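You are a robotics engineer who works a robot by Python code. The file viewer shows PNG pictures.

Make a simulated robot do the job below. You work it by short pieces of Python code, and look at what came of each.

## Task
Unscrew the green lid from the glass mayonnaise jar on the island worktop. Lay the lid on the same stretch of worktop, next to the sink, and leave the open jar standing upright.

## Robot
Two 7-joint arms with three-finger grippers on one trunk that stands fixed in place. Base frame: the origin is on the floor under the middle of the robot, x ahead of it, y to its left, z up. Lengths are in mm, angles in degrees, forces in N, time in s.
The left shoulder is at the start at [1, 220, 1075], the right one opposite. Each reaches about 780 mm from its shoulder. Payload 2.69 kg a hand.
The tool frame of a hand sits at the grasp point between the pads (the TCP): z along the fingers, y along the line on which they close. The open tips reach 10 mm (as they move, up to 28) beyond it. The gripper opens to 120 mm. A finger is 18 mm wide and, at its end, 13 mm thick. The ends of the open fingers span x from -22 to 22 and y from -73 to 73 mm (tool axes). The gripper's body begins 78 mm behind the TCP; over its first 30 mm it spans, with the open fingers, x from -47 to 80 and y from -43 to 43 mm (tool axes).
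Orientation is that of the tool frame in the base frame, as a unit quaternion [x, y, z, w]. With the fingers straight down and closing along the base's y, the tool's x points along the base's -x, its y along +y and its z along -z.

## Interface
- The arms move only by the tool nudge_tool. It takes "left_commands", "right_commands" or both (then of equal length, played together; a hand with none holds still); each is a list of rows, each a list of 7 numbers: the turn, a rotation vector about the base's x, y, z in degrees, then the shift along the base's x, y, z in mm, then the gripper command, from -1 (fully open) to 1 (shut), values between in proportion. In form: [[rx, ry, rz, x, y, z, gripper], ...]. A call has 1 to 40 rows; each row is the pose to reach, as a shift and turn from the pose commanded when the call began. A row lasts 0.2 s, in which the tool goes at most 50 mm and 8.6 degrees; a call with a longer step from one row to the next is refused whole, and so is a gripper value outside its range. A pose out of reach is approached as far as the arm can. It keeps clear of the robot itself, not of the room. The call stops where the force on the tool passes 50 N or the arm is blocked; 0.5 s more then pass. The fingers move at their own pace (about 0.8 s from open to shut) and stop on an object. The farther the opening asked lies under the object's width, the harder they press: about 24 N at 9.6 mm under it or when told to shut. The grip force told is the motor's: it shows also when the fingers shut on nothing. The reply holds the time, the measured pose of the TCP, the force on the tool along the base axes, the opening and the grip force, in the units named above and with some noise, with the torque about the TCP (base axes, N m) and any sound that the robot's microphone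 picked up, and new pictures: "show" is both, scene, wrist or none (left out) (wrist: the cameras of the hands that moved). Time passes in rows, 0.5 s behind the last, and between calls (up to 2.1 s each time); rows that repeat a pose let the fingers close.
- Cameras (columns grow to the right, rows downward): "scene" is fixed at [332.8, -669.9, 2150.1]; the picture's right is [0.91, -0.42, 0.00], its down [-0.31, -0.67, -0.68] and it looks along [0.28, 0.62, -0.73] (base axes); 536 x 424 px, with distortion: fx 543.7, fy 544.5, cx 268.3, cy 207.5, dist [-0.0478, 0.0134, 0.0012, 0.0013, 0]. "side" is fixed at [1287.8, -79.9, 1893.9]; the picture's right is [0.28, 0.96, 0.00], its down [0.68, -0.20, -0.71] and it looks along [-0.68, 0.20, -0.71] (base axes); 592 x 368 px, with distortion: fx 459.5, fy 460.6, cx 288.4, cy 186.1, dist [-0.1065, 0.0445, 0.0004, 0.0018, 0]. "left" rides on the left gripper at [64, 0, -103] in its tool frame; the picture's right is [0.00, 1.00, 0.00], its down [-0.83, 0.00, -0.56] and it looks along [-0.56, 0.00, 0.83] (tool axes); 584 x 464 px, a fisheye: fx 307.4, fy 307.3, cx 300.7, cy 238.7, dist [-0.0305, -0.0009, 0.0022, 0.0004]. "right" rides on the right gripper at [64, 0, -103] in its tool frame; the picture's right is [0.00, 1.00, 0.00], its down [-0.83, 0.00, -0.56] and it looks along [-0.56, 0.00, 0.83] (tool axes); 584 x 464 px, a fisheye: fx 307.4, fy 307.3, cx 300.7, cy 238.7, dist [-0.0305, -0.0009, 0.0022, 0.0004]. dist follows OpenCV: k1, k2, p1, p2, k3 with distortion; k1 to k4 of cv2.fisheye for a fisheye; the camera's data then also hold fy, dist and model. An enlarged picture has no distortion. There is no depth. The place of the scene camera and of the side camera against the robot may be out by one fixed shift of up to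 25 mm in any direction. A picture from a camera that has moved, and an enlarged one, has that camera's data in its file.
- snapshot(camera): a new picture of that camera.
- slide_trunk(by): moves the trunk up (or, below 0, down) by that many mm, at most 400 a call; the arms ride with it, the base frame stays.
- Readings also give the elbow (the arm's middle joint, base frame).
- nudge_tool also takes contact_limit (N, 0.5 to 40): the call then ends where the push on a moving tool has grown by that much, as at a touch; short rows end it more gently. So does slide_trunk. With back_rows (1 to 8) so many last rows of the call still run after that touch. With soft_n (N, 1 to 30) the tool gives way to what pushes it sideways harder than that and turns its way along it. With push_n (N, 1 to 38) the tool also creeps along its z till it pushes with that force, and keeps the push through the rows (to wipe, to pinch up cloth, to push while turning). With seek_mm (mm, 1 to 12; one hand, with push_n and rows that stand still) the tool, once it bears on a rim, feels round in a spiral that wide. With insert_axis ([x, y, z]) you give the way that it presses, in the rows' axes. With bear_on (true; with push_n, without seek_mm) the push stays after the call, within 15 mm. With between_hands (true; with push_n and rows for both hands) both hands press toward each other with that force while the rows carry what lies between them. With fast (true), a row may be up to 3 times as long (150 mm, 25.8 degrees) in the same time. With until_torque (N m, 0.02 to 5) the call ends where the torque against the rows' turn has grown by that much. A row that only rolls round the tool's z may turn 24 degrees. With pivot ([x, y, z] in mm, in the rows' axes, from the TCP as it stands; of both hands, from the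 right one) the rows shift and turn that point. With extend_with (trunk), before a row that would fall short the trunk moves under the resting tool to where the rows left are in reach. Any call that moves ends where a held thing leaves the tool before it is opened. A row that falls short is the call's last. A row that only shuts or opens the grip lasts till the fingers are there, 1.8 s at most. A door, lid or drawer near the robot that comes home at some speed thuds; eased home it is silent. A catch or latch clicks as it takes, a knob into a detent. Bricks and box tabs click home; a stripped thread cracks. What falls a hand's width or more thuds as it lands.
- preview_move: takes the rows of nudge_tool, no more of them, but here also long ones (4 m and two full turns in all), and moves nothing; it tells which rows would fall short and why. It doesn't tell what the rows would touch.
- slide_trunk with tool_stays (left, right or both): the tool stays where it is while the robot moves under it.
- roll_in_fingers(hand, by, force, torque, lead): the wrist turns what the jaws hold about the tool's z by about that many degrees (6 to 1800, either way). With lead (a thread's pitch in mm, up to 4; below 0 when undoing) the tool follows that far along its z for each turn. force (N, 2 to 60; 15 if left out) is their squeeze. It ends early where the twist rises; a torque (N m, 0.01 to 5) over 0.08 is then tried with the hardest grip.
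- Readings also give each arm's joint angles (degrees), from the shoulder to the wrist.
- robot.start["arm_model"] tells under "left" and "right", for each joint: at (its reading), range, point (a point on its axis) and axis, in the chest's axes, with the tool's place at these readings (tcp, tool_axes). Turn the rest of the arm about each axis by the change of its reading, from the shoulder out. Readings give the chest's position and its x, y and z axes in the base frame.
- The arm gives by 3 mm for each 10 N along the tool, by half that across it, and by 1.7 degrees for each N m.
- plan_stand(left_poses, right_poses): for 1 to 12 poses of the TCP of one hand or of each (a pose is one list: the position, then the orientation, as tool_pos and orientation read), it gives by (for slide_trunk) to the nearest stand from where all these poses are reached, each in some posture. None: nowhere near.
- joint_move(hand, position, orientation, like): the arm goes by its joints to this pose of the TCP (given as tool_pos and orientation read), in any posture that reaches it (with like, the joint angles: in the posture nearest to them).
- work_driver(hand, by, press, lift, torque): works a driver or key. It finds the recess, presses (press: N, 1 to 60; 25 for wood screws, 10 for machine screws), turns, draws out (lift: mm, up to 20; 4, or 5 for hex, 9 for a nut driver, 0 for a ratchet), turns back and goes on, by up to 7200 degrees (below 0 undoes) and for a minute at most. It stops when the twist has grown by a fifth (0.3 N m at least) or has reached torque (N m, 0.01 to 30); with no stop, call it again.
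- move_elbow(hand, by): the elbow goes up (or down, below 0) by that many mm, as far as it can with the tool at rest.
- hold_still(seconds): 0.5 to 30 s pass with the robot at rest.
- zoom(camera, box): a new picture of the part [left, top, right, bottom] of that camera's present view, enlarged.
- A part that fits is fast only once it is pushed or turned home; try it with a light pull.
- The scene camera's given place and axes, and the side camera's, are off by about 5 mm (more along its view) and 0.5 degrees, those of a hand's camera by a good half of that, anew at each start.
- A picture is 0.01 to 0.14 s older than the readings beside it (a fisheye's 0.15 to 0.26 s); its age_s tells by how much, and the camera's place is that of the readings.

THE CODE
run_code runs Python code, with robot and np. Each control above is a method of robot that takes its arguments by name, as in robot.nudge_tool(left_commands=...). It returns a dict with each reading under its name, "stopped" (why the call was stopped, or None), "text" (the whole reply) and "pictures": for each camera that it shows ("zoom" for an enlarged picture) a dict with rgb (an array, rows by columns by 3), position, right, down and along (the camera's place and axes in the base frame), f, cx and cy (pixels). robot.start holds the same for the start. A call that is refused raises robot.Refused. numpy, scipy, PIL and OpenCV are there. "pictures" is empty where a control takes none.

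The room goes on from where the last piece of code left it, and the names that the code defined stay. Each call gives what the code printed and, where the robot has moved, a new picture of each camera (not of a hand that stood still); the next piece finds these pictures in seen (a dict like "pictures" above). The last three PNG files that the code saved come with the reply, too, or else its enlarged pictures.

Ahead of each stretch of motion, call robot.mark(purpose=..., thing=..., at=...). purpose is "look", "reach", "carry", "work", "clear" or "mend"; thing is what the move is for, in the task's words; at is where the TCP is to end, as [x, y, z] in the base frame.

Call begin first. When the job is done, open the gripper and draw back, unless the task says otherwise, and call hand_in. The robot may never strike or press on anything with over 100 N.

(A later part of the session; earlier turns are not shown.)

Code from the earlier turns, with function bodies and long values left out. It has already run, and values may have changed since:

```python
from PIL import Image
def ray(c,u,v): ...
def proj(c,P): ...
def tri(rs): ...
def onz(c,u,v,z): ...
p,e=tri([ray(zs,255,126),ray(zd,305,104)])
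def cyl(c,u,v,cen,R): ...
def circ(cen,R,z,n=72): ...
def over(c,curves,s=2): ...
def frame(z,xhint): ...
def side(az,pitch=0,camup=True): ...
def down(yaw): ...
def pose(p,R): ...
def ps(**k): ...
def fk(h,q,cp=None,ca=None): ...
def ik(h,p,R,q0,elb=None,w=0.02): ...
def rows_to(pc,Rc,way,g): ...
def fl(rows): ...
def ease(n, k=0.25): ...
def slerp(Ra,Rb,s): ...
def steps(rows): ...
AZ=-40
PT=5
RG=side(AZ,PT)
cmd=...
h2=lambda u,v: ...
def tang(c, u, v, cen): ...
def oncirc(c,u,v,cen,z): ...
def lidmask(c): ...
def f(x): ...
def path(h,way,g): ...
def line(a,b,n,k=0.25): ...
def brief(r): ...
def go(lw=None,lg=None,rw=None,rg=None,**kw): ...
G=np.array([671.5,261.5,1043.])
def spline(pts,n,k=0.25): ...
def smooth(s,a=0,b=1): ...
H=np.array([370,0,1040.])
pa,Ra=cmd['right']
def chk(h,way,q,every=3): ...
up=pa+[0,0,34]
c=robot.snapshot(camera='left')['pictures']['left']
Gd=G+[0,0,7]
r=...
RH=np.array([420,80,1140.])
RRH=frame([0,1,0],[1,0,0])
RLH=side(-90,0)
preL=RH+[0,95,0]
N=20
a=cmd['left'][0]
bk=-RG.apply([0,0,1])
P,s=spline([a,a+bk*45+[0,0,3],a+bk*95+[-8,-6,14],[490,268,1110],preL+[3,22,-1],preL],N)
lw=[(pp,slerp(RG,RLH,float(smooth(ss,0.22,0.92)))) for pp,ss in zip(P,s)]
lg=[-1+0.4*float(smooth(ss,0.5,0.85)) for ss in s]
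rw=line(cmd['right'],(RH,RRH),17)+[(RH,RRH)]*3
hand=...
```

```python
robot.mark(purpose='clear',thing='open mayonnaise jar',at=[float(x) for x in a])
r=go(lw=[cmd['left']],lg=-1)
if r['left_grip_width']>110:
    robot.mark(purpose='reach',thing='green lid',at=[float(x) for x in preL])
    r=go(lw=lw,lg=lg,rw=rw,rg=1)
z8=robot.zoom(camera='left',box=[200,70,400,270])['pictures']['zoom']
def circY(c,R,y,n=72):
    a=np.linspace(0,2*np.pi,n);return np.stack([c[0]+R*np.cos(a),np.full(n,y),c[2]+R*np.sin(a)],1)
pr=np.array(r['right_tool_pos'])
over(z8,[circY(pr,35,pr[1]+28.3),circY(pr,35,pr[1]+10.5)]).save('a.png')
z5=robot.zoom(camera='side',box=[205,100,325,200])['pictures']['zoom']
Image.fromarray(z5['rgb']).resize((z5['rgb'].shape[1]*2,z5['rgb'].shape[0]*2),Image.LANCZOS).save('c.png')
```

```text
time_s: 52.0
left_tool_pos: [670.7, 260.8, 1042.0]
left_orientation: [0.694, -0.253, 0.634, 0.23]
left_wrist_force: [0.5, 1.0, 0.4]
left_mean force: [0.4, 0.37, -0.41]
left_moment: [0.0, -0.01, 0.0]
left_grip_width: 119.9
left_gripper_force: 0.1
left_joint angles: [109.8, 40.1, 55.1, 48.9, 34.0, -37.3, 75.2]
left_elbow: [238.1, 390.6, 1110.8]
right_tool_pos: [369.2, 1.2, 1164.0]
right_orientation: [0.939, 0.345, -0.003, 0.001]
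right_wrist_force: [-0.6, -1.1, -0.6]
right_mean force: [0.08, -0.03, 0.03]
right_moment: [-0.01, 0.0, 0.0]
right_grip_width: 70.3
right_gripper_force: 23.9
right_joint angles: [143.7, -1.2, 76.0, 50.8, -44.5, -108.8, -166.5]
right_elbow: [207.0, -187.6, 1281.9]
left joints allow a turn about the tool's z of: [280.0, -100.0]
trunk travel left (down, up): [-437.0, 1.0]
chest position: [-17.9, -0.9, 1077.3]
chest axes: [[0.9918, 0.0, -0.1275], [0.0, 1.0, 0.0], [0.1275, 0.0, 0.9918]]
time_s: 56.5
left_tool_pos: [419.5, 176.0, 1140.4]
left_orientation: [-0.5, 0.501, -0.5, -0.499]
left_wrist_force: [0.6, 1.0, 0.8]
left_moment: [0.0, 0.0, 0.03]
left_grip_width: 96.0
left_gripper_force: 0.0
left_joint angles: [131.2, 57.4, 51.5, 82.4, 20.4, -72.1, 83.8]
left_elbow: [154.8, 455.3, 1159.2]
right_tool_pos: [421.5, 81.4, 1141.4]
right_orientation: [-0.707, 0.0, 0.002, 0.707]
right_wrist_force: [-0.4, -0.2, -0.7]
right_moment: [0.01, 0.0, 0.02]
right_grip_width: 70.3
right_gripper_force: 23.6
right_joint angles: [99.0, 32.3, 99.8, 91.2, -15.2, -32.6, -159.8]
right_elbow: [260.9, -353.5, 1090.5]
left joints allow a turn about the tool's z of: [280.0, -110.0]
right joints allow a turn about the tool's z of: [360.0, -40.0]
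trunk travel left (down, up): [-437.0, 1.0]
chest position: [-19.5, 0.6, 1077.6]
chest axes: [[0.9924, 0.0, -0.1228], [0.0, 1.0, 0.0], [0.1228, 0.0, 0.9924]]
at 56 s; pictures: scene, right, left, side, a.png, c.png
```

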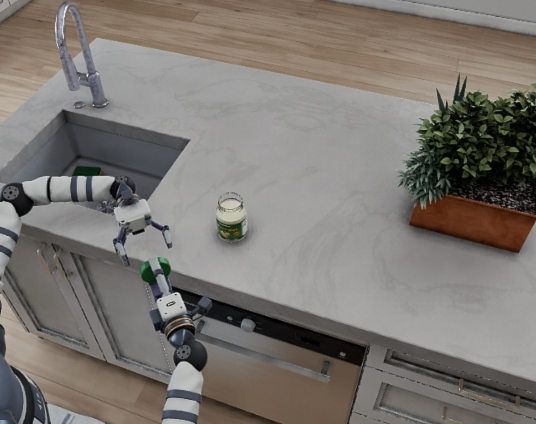

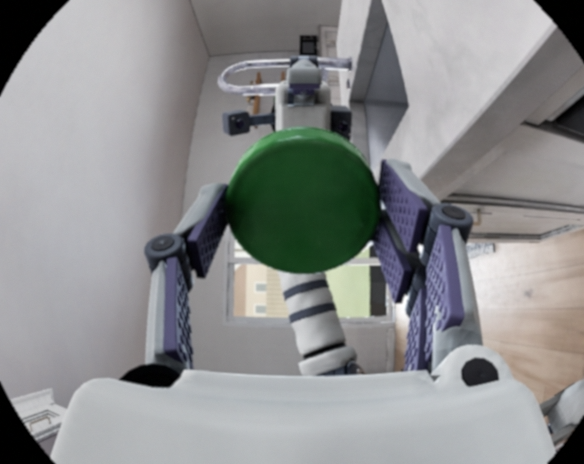

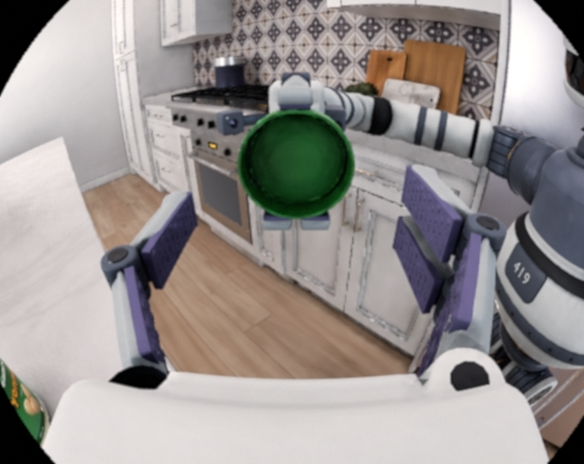

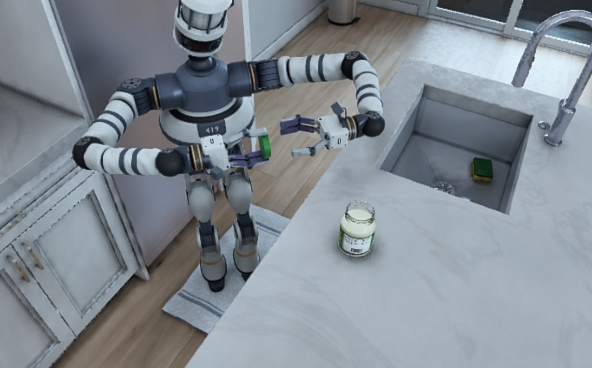

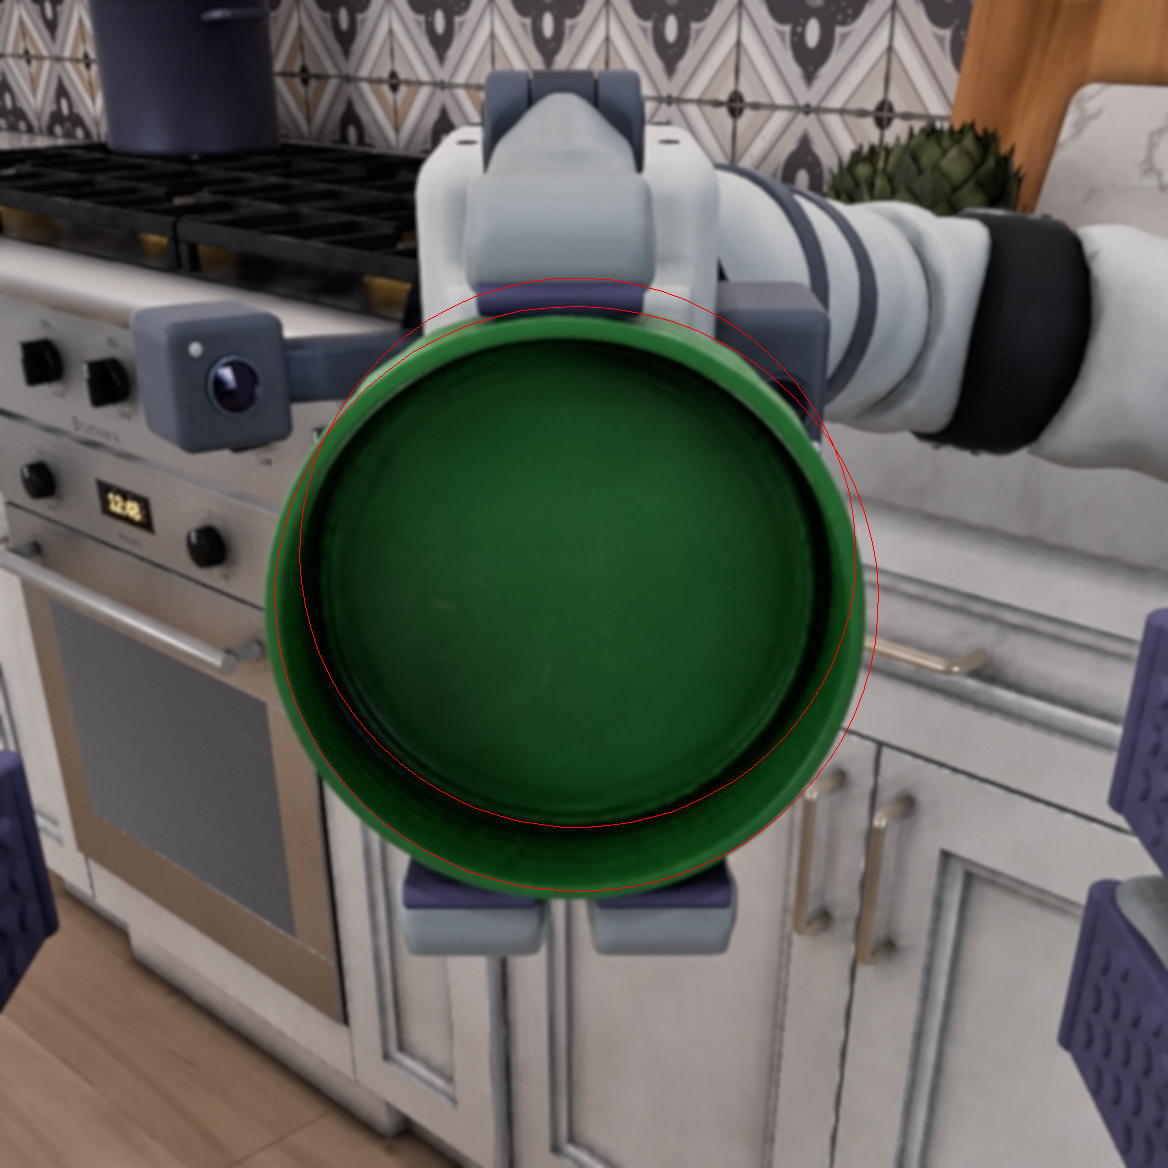

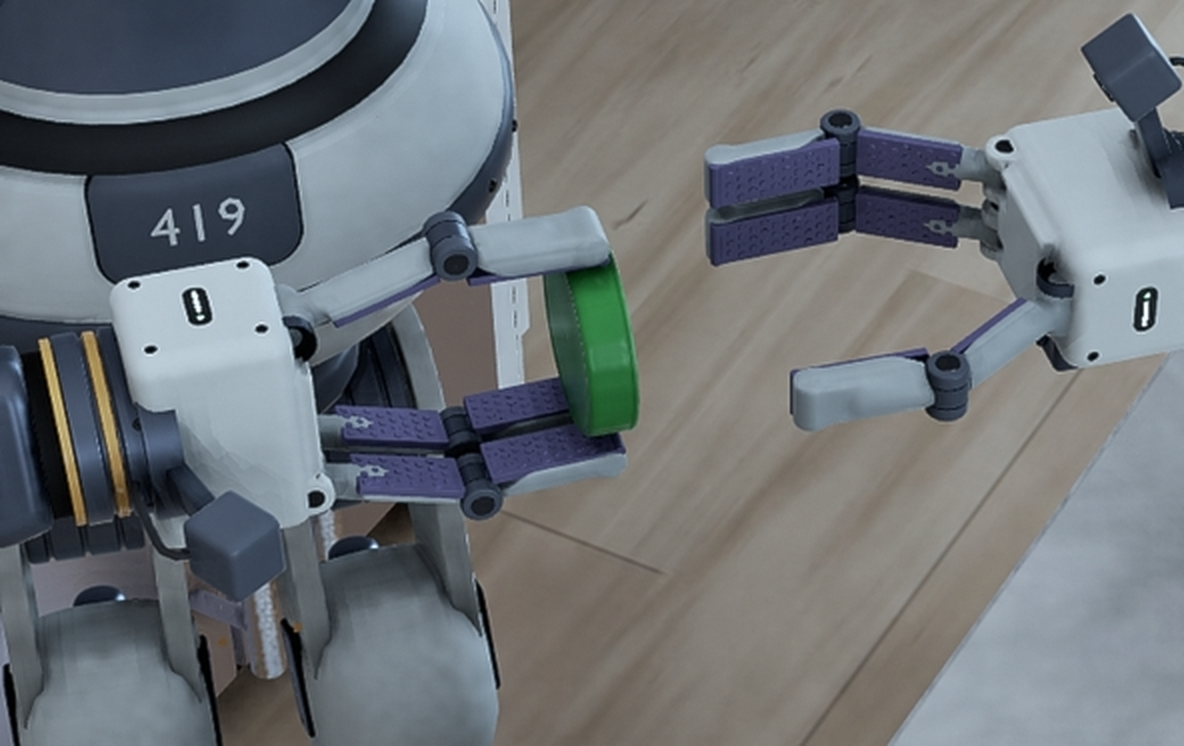

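```python
TL=np.array([421.5,120.8,1140.5])
robot.mark(purpose='reach',thing='green lid',at=[float(x) for x in TL])
r=go(lw=line(cmd['left'],(TL,RLH),7,0.4),lg=[-0.6,-0.6,-0.6,-0.55,-0.5,-0.45,-0.45])
if not r['stopped'] and np.linalg.norm(r['left_wrist_force'])<3:
    r=go(lw=[cmd['left']],lg=1)
z5=robot.zoom(camera='side',box=[225,110,305,180])['pictures']['zoom']
Image.fromarray(z5['rgb']).resize((z5['rgb'].shape[1]*2,z5['rgb'].shape[0]*2),Image.LANCZOS).save('c.png')
z9=robot.zoom(camera='scene',box=[110,230,200,310])['pictures']['zoom']
Image.fromarray(z9['rgb']).resize((z9['rgb'].shape[1]*2,z9['rgb'].shape[0]*2),Image.LANCZOS).save('b.png')
```

```text
time_s: 58.4
left_tool_pos: [421.4, 121.5, 1143.4]
left_orientation: [-0.5, 0.502, -0.499, -0.499]
left_wrist_force: [0.6, 0.9, -1.2]
left_moment: [0.02, 0.01, 0.0]
left_grip_width: 86.7
left_gripper_force: 0.1
left_joint angles: [130.4, 53.6, 54.8, 88.1, 22.4, -62.8, 82.4]
left_elbow: [171.7, 439.2, 1164.8]
right_tool_pos: [421.2, 79.1, 1141.7]
right_orientation: [-0.707, -0.001, 0.001, 0.707]
right_wrist_force: [0.4, -1.0, 1.4]
right_moment: [-0.01, 0.0, -0.02]
right_grip_width: 70.3
right_gripper_force: 23.9
right_joint angles: [99.7, 32.5, 99.8, 91.5, -15.3, -32.4, -159.5]
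right_elbow: [261.7, -353.2, 1088.8]
left joints allow a turn about the tool's z of: [300.0, -110.0]
trunk travel left (down, up): [-437.0, 1.0]
chest position: [-18.0, 0.0, 1077.1]
chest axes: [[0.9915, 0.0, -0.1299], [0.0, 1.0, 0.0], [0.1299, 0.0, 0.9915]]
time_s: 59.6
left_tool_pos: [420.6, 121.6, 1141.8]
left_orientation: [-0.5, 0.501, -0.499, -0.499]
left_wrist_force: [-0.7, 0.3, -0.1]
left_mean force: [-0.91, 0.51, 0.02]
left_moment: [0.05, 0.02, -0.04]
left_grip_width: 71.4
left_gripper_force: 23.7
left_joint angles: [130.5, 53.7, 54.7, 88.3, 22.4, -62.7, 82.5]
left_elbow: [172.6, 439.1, 1162.9]
right_tool_pos: [421.5, 79.0, 1141.2]
right_orientation: [-0.707, -0.001, 0.001, 0.707]
right_wrist_force: [1.3, -0.1, -0.2]
right_mean force: [0.66, -0.37, 0.13]
right_moment: [0.01, -0.02, 0.0]
right_grip_width: 70.3
right_gripper_force: 23.6
right_joint angles: [99.6, 32.5, 99.8, 91.5, -15.3, -32.4, -159.5]
right_elbow: [261.7, -353.2, 1088.8]
left joints allow a turn about the tool's z of: [300.0, -110.0]
trunk travel left (down, up): [-437.0, 1.0]
chest position: [-17.9, 0.0, 1077.1]
chest axes: [[0.9915, 0.0, -0.1302], [0.0, 1.0, 0.0], [0.1302, 0.0, 0.9915]]
at 60 s; pictures: scene, left, side, c.png, b.png
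```

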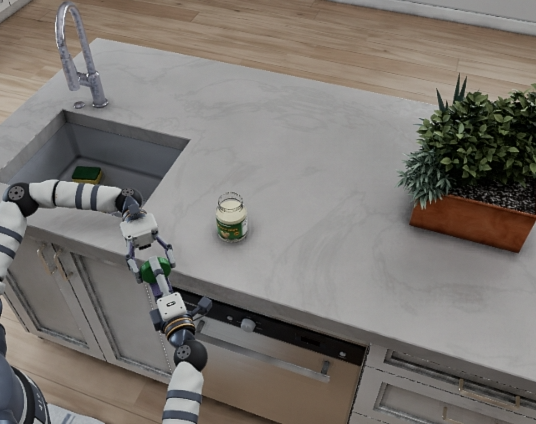

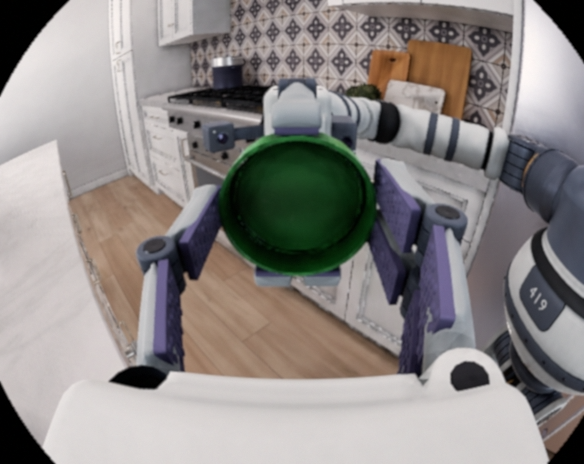

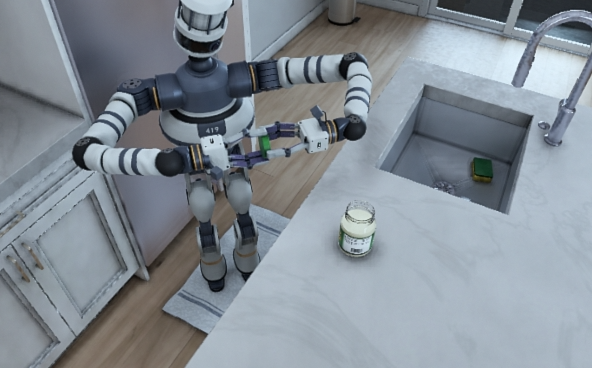

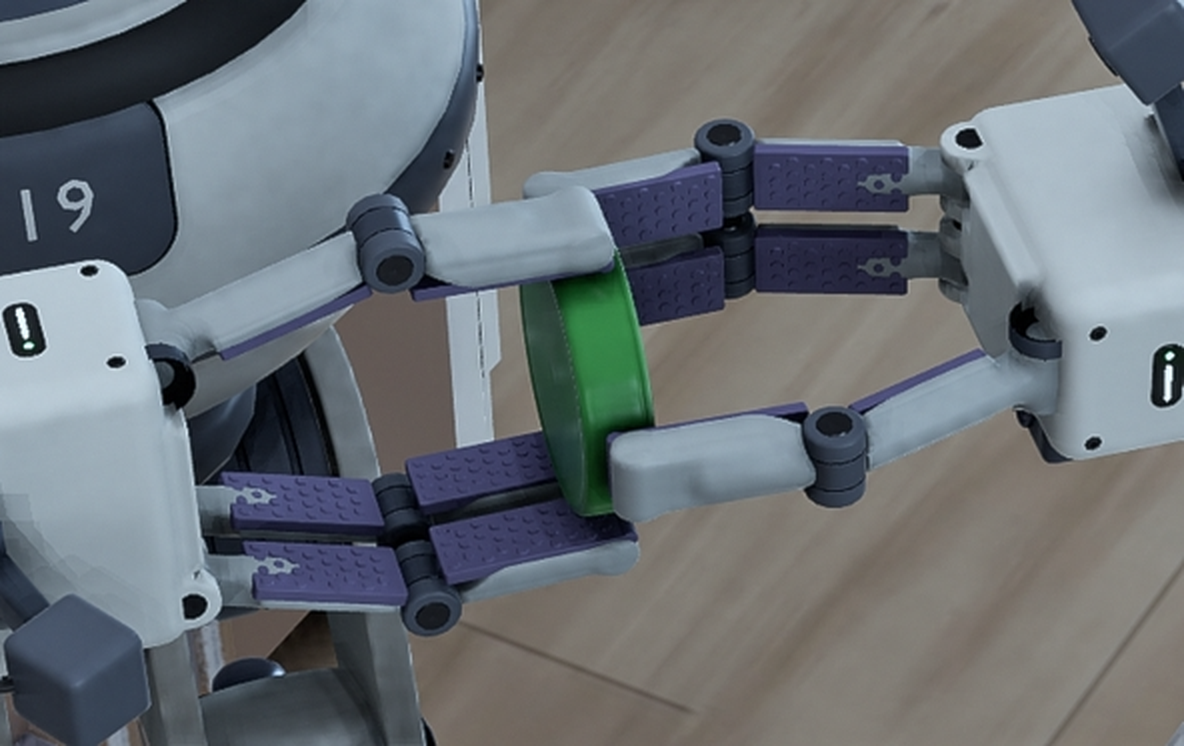

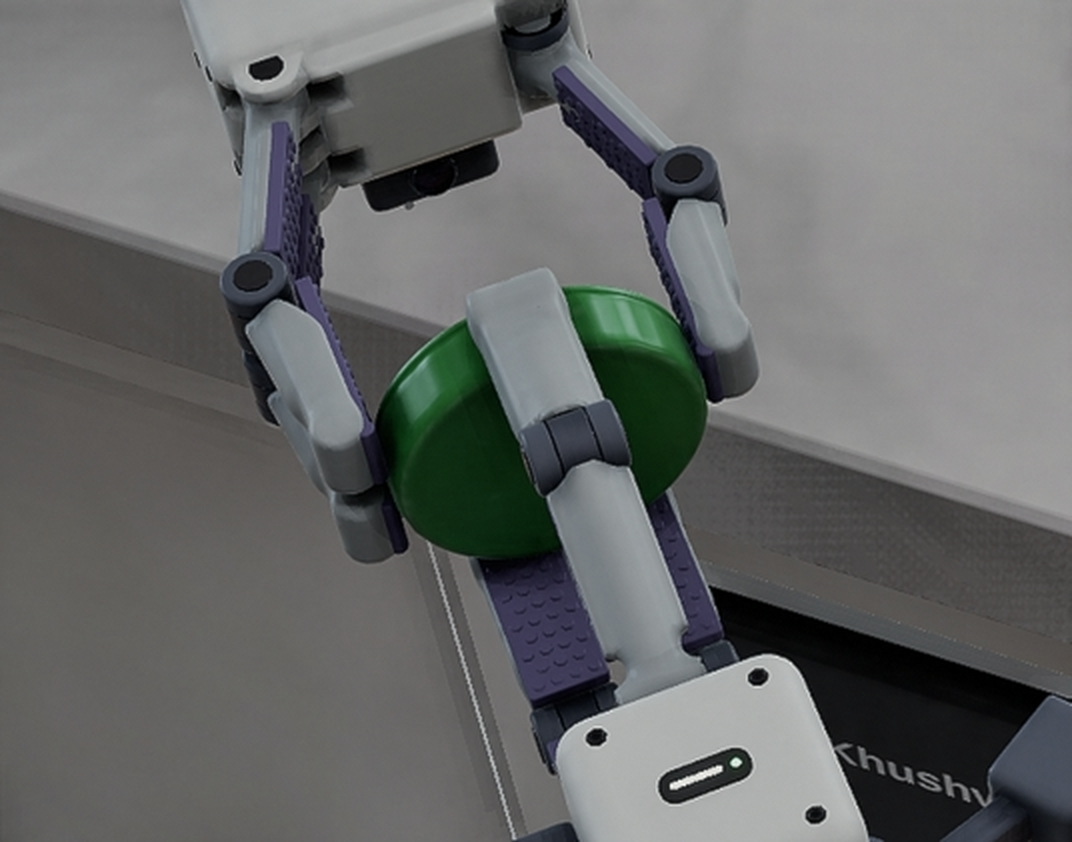

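```python
D=np.array([482,357,1016.]);RD=frame([0,0,-1],[0,-1,0])
N=20
P,s=spline([TL,TL+[2,45,0],[450,270,1112],D+[-3,-6,45],D+[0,0,13]],N)
lw=[(pp,slerp(RLH,RD,float(smooth(ss,0.08,0.93)))) for pp,ss in zip(P,s)]
rest=np.array([390,-40,1150.])
rw=line(cmd['right'],(rest,RRH),10)+[(rest,RRH)]*10
print(P.round(0));print(steps(path('left',lw,1)))
chk('left',lw,np.array(r['left_joint angles']))
print(robot.preview_move(left_commands=path('left',lw+[(D-[0,0,8],RD),(D+[-25,-15,70],RD)],1),right_commands=path('right',rw+rw[-2:],-1))['text'])
shift=np.array([672,261,1112.])-p;print(shift)
im=over(seen['scene'],[circ(D-shift,35,984-shift[2])]);im.save('a.png')
im=over(seen['side'],[circ(D-shift,35,984-shift[2])]);im.save('b.png')
```

```text
[[ 421.  125. 1141.]
 [ 421.  133. 1141.]
 [ 422.  145. 1142.]
 [ 423.  160. 1141.]
 [ 425.  177. 1139.]
 [ 429.  194. 1136.]
 [ 433.  211. 1132.]
 [ 437.  228. 1127.]
 [ 442.  244. 1122.]
 [ 447.  260. 1116.]
 [ 452.  276. 1110.]
 [ 457.  291. 1103.]
 [ 462.  307. 1095.]
 [ 468.  321. 1087.]
 [ 473.  335. 1077.]
 [ 478.  348. 1065.]
 [ 481.  355. 1053.]
 [ 482.  357. 1041.]
 [ 482.  357. 1033.]
 [ 482.  357. 1029.]]
(np.float64(9.6), np.float64(17.8))
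   [130.  55.  54.  86.  21. -67.  83.] 0.0 elb [ 165.  447. 1162.] wr [ 422.  365. 1142.]
   [135.  54.  49.  75.  13. -77.  90.] 0.0 elb [ 160.  444. 1175.] wr [ 429.  411. 1174.]
   [141.  45.  42.  59.  -3. -90.  95.] 0.0 elb [ 174.  412. 1212.] wr [ 442.  425. 1247.]
   [143.  33.  34.  47. -19. -98.  93.] 0.0 elb [ 195.  364. 1241.] wr [ 457.  391. 1299.]
   [142.  26.  27.  45. -31. -96.  90.] 0.0 elb [ 208.  335. 1247.] wr [ 473.  356. 1297.]
   [140.  26.  25.  49. -35. -90.  89.] 0.0 elb [ 213.  338. 1239.] wr [ 482.  357. 1262.]
   [140.  27.  24.  51. -36. -88.  90.] 0.0 elb [ 212.  341. 1237.] wr [ 482.  357. 1249.]
every row is in reach
[ 17.96693088 -15.42241676   5.74190565]
at 60 s; pictures: scene, side, a.png, b.png
```

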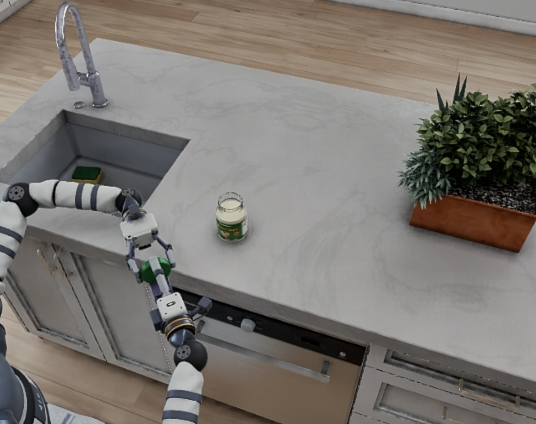

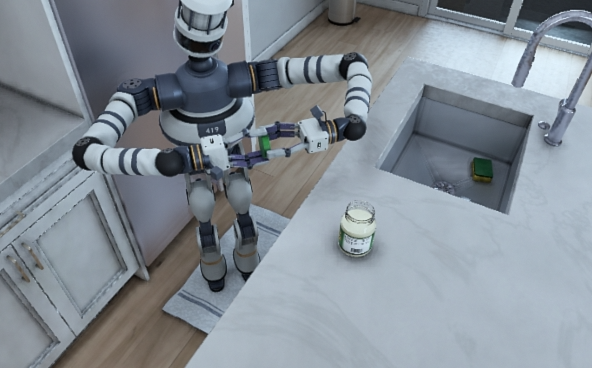

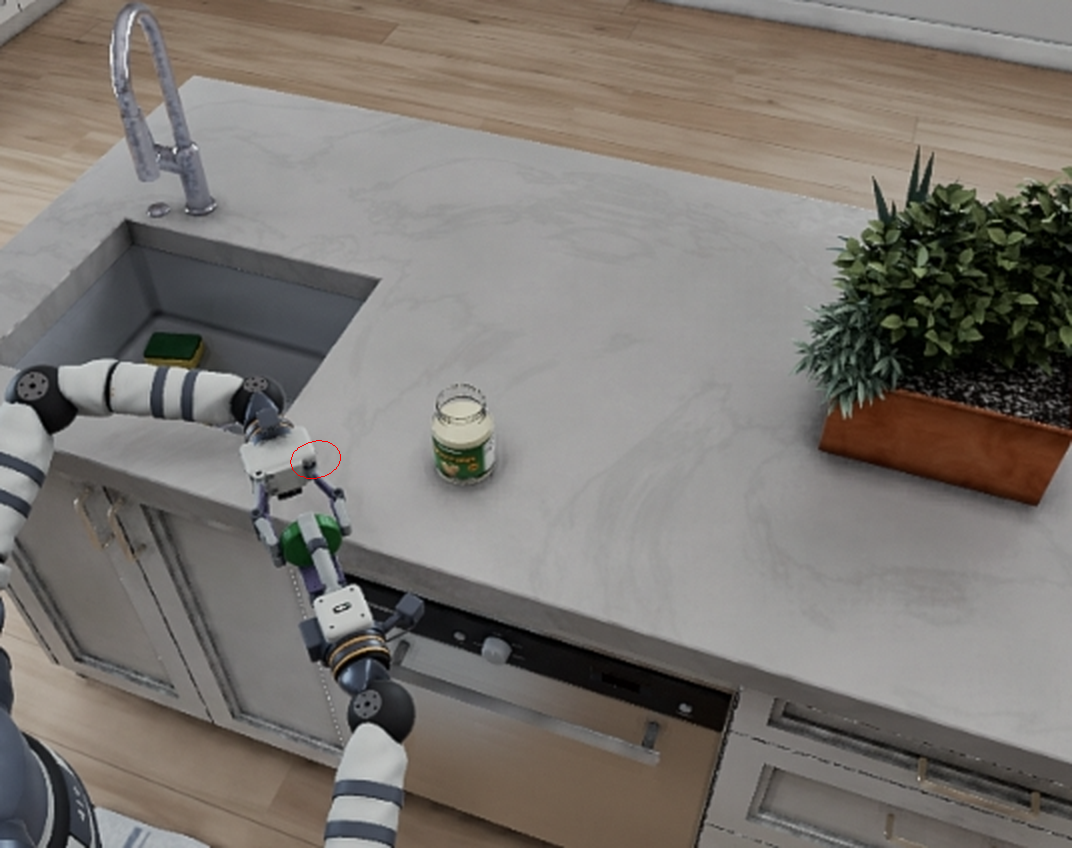

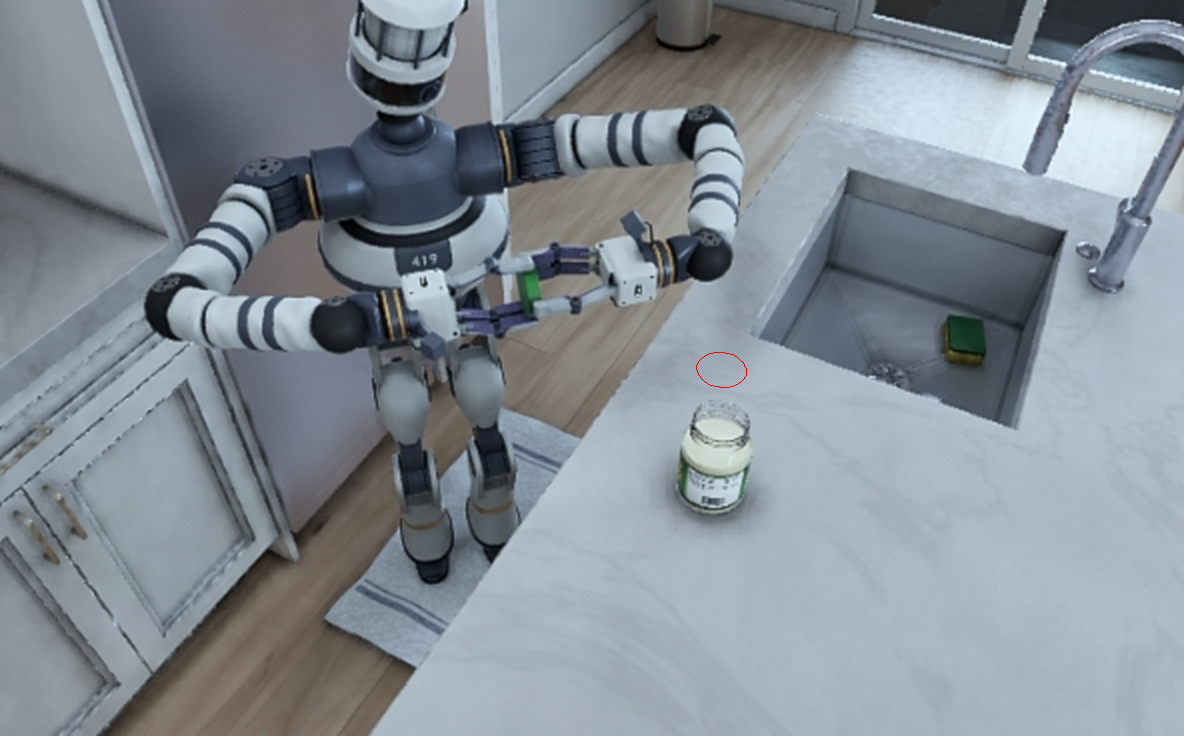

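```python
D=np.array([490,356,1016.])
N=24
P,s=spline([TL,TL+[2,45,0],[453,270,1110],D+[-3,-6,45],D+[0,0,13]],N)
lw=[(pp,slerp(RLH,RD,float(smooth(ss,0.08,0.95)))) for pp,ss in zip(P,s)]
rw=line(cmd['right'],(rest,RRH),10)+[(rest,RRH)]*(N-10)
print(steps(path('left',lw,1)))
pv=robot.preview_move(left_commands=path('left',lw,1),right_commands=path('right',rw,-1))['text'];print(pv)
if 'every row' in pv:
    robot.mark(purpose='clear',thing='green lid',at=[float(x) for x in RH])
    r=go(rw=[cmd['right']],rg=-1)
    if 66<r['left_grip_width']<75 and r['right_grip_width']>100:
        robot.mark(purpose='carry',thing='green lid',at=[float(x) for x in D])
        r=go(lw=lw,lg=1,rw=rw,rg=-1)
        if not r['stopped'] and 66<r['left_grip_width']<75:
            r=go(lw=[(D+[0,0,z],RD) for z in np.arange(10,-11,-2.)],lg=1,contact_limit=3)
z5=robot.zoom(camera='side',box=[320,140,410,215])['pictures']['zoom']
Image.fromarray(z5['rgb']).resize((z5['rgb'].shape[1]*2,z5['rgb'].shape[0]*2),Image.LANCZOS).save('c.png')
z9=robot.zoom(camera='scene',box=[120,190,200,255])['pictures']['zoom']
Image.fromarray(z9['rgb']).resize((z9['rgb'].shape[1]*2,z9['rgb'].shape[0]*2),Image.LANCZOS).save('b.png')
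```

```text
(np.float64(7.9), np.float64(14.9))
every row is in reach
time_s: 60.6
left_tool_pos: [420.8, 121.4, 1141.8]
left_orientation: [-0.501, 0.501, -0.499, -0.499]
left_wrist_force: [0.1, 0.1, 0.3]
left_mean force: [-0.1, 0.18, 0.11]
left_moment: [-0.02, 0.0, 0.02]
left_grip_width: 71.4
left_gripper_force: 23.9
left_joint angles: [130.5, 53.7, 54.7, 88.4, 22.4, -62.6, 82.5]
left_elbow: [172.6, 439.1, 1162.9]
right_tool_pos: [421.4, 79.1, 1141.3]
right_orientation: [-0.707, -0.001, 0.002, 0.707]
right_wrist_force: [0.8, 0.2, -0.1]
right_mean force: [0.39, -0.07, -0.22]
right_moment: [0.03, 0.01, -0.02]
right_grip_width: 119.6
right_gripper_force: 0.1
right_joint angles: [99.6, 32.5, 99.8, 91.5, -15.3, -32.5, -159.5]
right_elbow: [261.7, -353.2, 1088.8]
right joints allow a turn about the tool's z of: [360.0, -40.0]
trunk travel left (down, up): [-437.0, 1.0]
chest position: [-17.8, 0.0, 1077.1]
chest axes: [[0.9915, 0.0, -0.1302], [0.0, 1.0, 0.0], [0.1302, 0.0, 0.9915]]
time_s: 65.8
left_tool_pos: [491.4, 355.8, 1030.3]
left_orientation: [-0.707, 0.708, 0.001, 0.002]
left_wrist_force: [0.4, 0.1, 0.5]
left_moment: [0.02, -0.02, -0.02]
left_grip_width: 71.4
left_gripper_force: 24.1
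left_joint angles: [137.5, 25.5, 25.2, 46.7, -35.5, -89.0, 89.2]
left_elbow: [220.2, 335.0, 1229.5]
right_tool_pos: [390.8, -38.4, 1150.9]
right_orientation: [-0.707, -0.001, 0.002, 0.707]
right_wrist_force: [0.5, -0.1, -0.6]
right_moment: [0.01, 0.02, 0.02]
right_grip_width: 119.6
right_gripper_force: 0.1
right_joint angles: [97.5, 53.2, 103.7, 101.6, -11.8, -43.2, -159.7]
right_elbow: [196.3, -438.9, 1085.4]
left joints allow a turn about the tool's z of: [270.0, -90.0]
right joints allow a turn about the tool's z of: [360.0, -40.0]
trunk travel left (down, up): [-437.0, 1.0]
chest position: [-18.5, 0.0, 1078.9]
chest axes: [[0.9925, 0.0, -0.122], [0.0, 1.0, 0.0], [0.122, 0.0, 0.9925]]
time_s: 68.4
left_tool_pos: [490.2, 355.6, 1014.6]
left_orientation: [-0.707, 0.708, 0.0, 0.003]
left_wrist_force: [-0.1, 0.1, -0.7]
left_moment: [0.01, -0.04, -0.01]
left_grip_width: 71.4
left_gripper_force: 23.7
left_joint angles: [137.8, 26.4, 24.4, 50.7, -35.6, -85.7, 90.3]
left_elbow: [218.8, 339.4, 1228.5]
right_tool_pos: [390.4, -38.4, 1151.1]
right_orientation: [-0.707, -0.001, 0.002, 0.707]
right_wrist_force: [-1.2, -0.3, -0.3]
right_moment: [0.01, -0.03, -0.01]
right_grip_width: 119.6
right_gripper_force: 0.1
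right_joint angles: [97.5, 53.2, 103.7, 101.6, -11.8, -43.2, -159.7]
right_elbow: [196.3, -438.9, 1085.4]
left joints allow a turn about the tool's z of: [270.0, -110.0]
trunk travel left (down, up): [-438.0, 0.0]
chest position: [-18.7, 0.0, 1078.8]
chest axes: [[0.9925, 0.0, -0.1219], [0.0, 1.0, 0.0], [0.1219, 0.0, 0.9925]]
stopped in row 11 (left hand): the force on the tool changed by as much as was asked; the commanded pose now lies on the row's line, as far along as the tool got
at 68 s; pictures: scene, right, left, side, c.png, b.png
```

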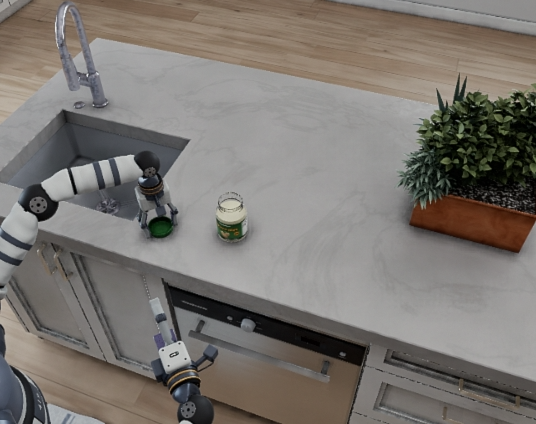

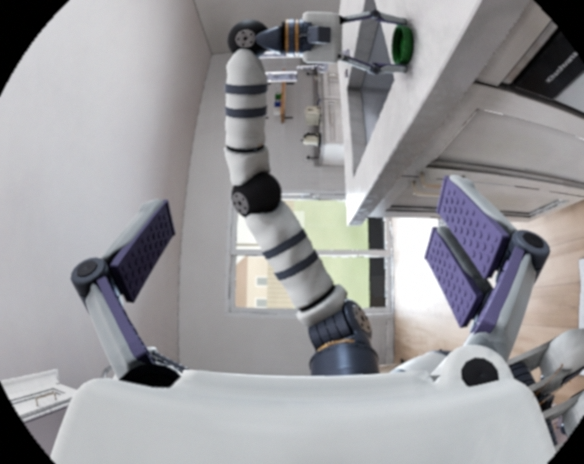

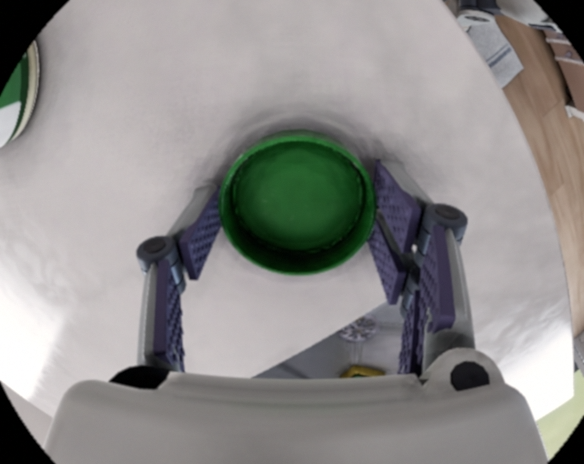

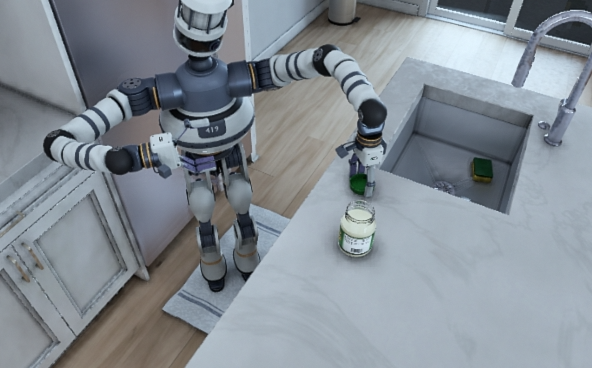

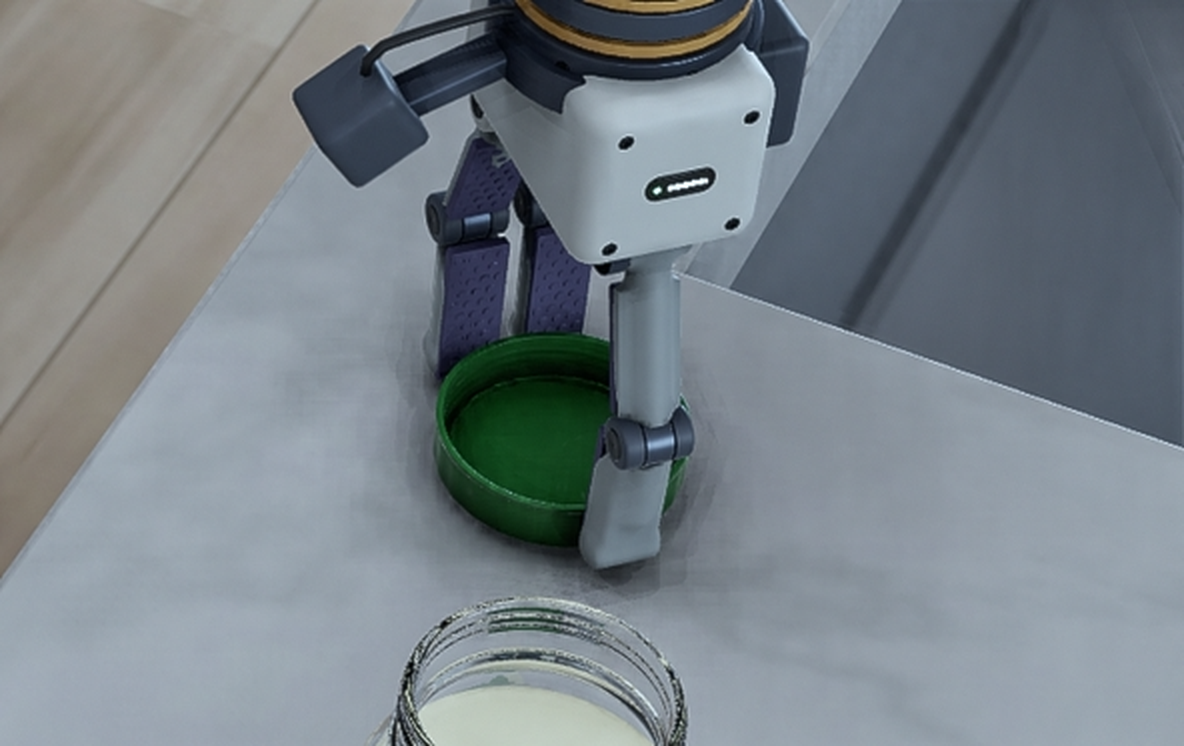

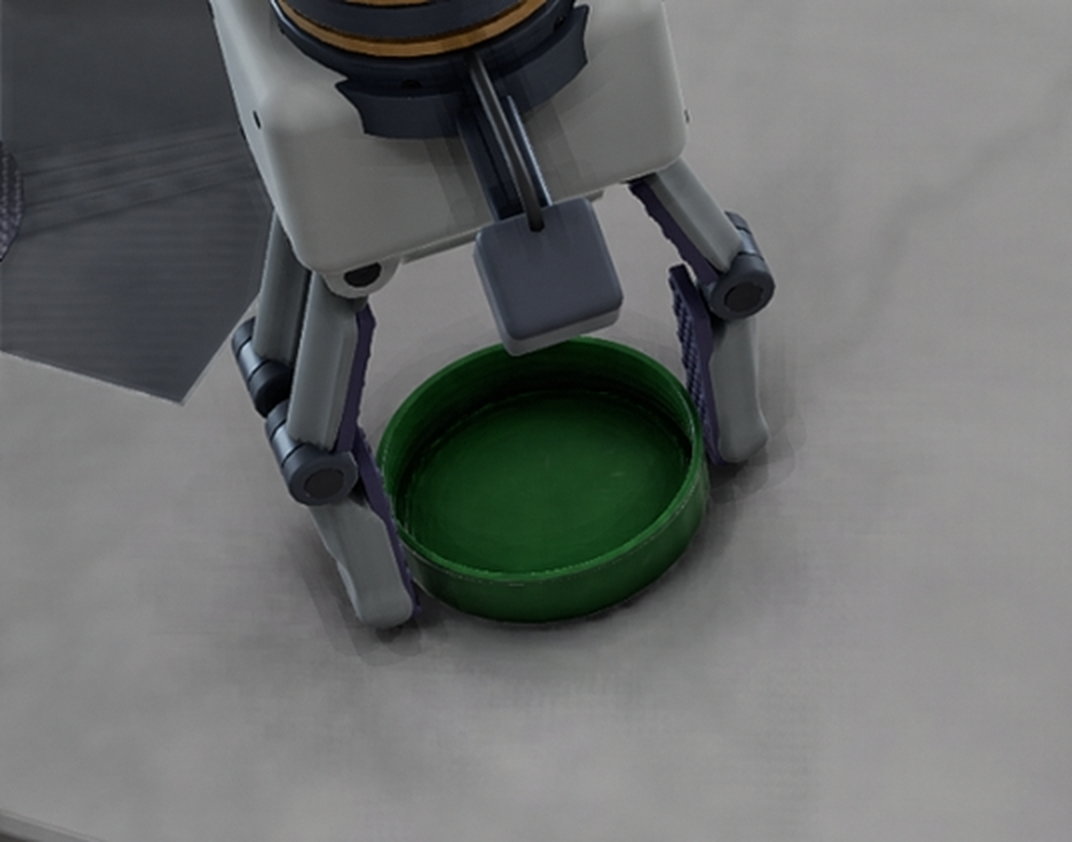

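```python
a=cmd['left'][0];E=np.array([385,305,1130.])
P,s=spline([a,a+[-2,-1,35],a+[-35,-17,80],E],11,0.3)
lw=[(pp,RD) for pp in P]
pv=robot.preview_move(left_commands=path('left',lw,-1))['text'];print(pv)
robot.mark(purpose='clear',thing='green lid',at=[float(x) for x in E])
r=go(lw=[cmd['left']],lg=-1)
if 'every row' in pv and r['left_grip_width']>100:
    r=go(lw=lw,lg=-1)
z5=robot.zoom(camera='side',box=[310,150,430,270])['pictures']['zoom']
Image.fromarray(z5['rgb']).resize((z5['rgb'].shape[1]*2,z5['rgb'].shape[0]*2),Image.LANCZOS).save('c.png')
z9=robot.zoom(camera='scene',box=[115,170,265,265])['pictures']['zoom']
Image.fromarray(z9['rgb']).resize((z9['rgb'].shape[1]*2,z9['rgb'].shape[0]*2),Image.LANCZOS).save('b.png')
```

```text
every row is in reach
time_s: 69.9
left_tool_pos: [490.5, 355.4, 1013.9]
left_orientation: [-0.707, 0.708, 0.0, 0.003]
left_wrist_force: [0.1, -0.6, 0.0]
left_mean force: [0.04, 0.23, -0.25]
left_moment: [0.03, -0.03, -0.03]
left_grip_width: 120.1
left_gripper_force: 0.1
left_joint angles: [137.8, 26.4, 24.3, 50.8, -35.6, -85.6, 90.3]
left_elbow: [218.8, 339.4, 1228.5]
right_tool_pos: [390.7, -38.4, 1151.0]
right_orientation: [-0.707, -0.001, 0.002, 0.707]
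right_wrist_force: [0.2, 0.5, -0.2]
right_mean force: [-0.12, 0.08, -0.19]
right_moment: [0.03, -0.01, 0.0]
right_grip_width: 119.6
right_gripper_force: 0.0
right_joint angles: [97.5, 53.2, 103.7, 101.6, -11.8, -43.2, -159.7]
right_elbow: [196.3, -438.9, 1085.4]
left joints allow a turn about the tool's z of: [270.0, -110.0]
trunk travel left (down, up): [-438.0, 0.0]
chest position: [-18.6, 0.0, 1078.9]
chest axes: [[0.9925, 0.0, -0.1219], [0.0, 1.0, 0.0], [0.1219, 0.0, 0.9925]]
time_s: 72.6
left_tool_pos: [384.1, 305.0, 1128.7]
left_orientation: [0.707, -0.707, 0.002, 0.001]
left_wrist_force: [-0.9, 0.2, 0.7]
left_moment: [-0.03, 0.01, 0.0]
left_grip_width: 120.1
left_gripper_force: 0.1
left_joint angles: [168.5, 27.8, 21.9, 75.9, -32.2, -93.1, 101.9]
left_elbow: [120.0, 345.0, 1310.2]
right_tool_pos: [390.8, -38.4, 1150.9]
right_orientation: [-0.707, -0.001, 0.002, 0.707]
right_wrist_force: [-0.5, 0.2, -0.1]
right_moment: [-0.03, 0.0, 0.01]
right_grip_width: 119.6
right_gripper_force: 0.1
right_joint angles: [99.2, 53.7, 104.1, 102.5, -12.1, -42.8, -158.8]
right_elbow: [198.8, -439.4, 1080.2]
left joints allow a turn about the tool's z of: [290.0, -120.0]
trunk travel left (down, up): [-438.0, 0.0]
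chest position: [-14.6, -0.4, 1074.3]
chest axes: [[0.9893, 0.0, -0.1462], [0.0, 1.0, 0.0], [0.1462, 0.0, 0.9893]]
at 73 s; pictures: scene, left, side, c.png, b.png
```

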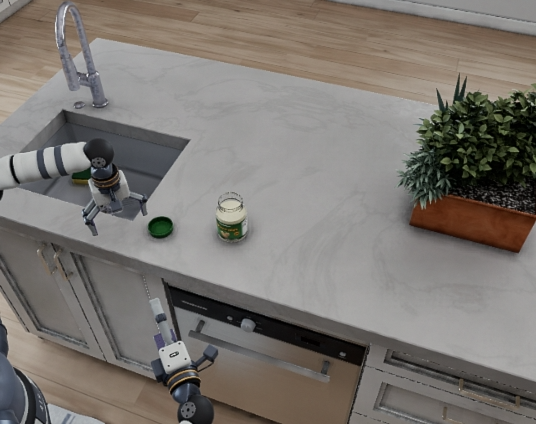

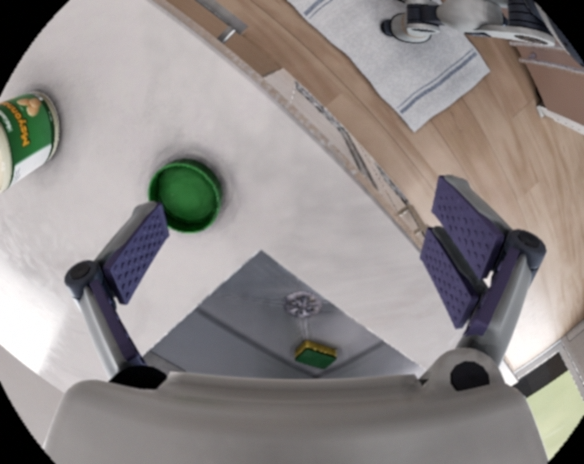

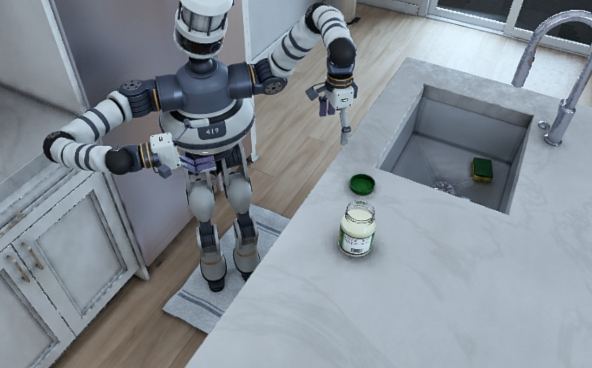

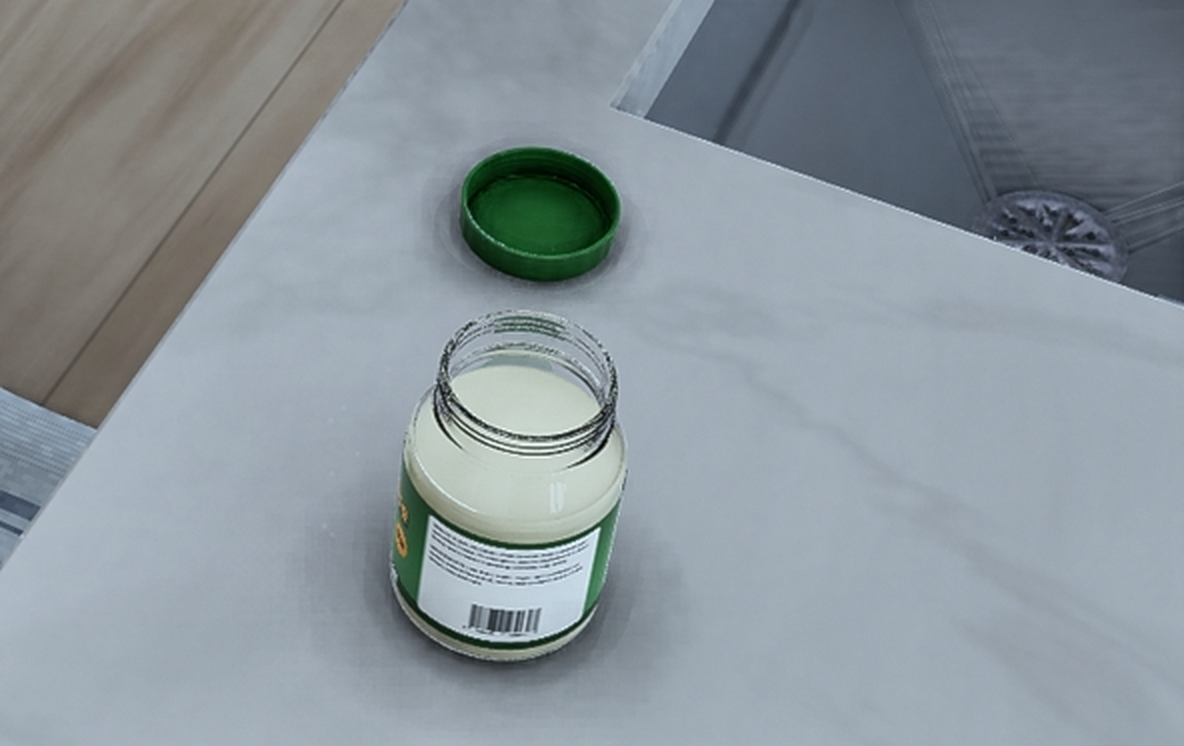

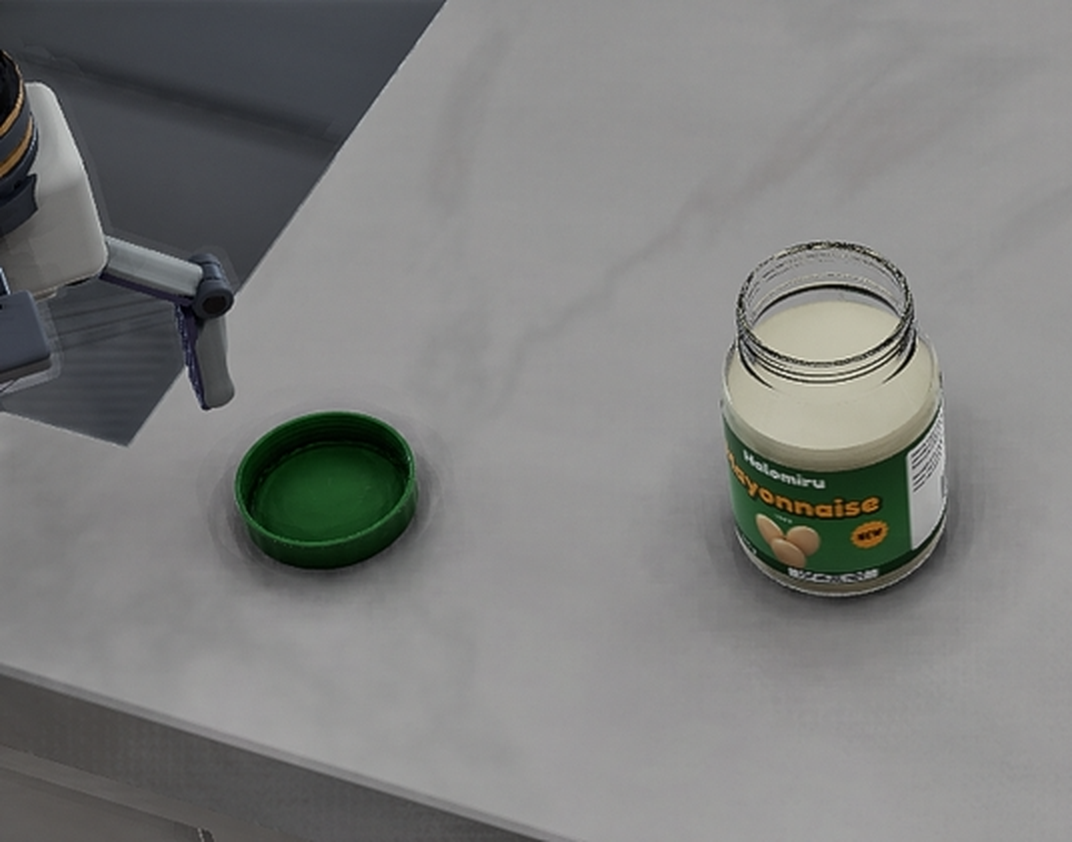

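Request:
hand_in()

```text
Handed in.
```

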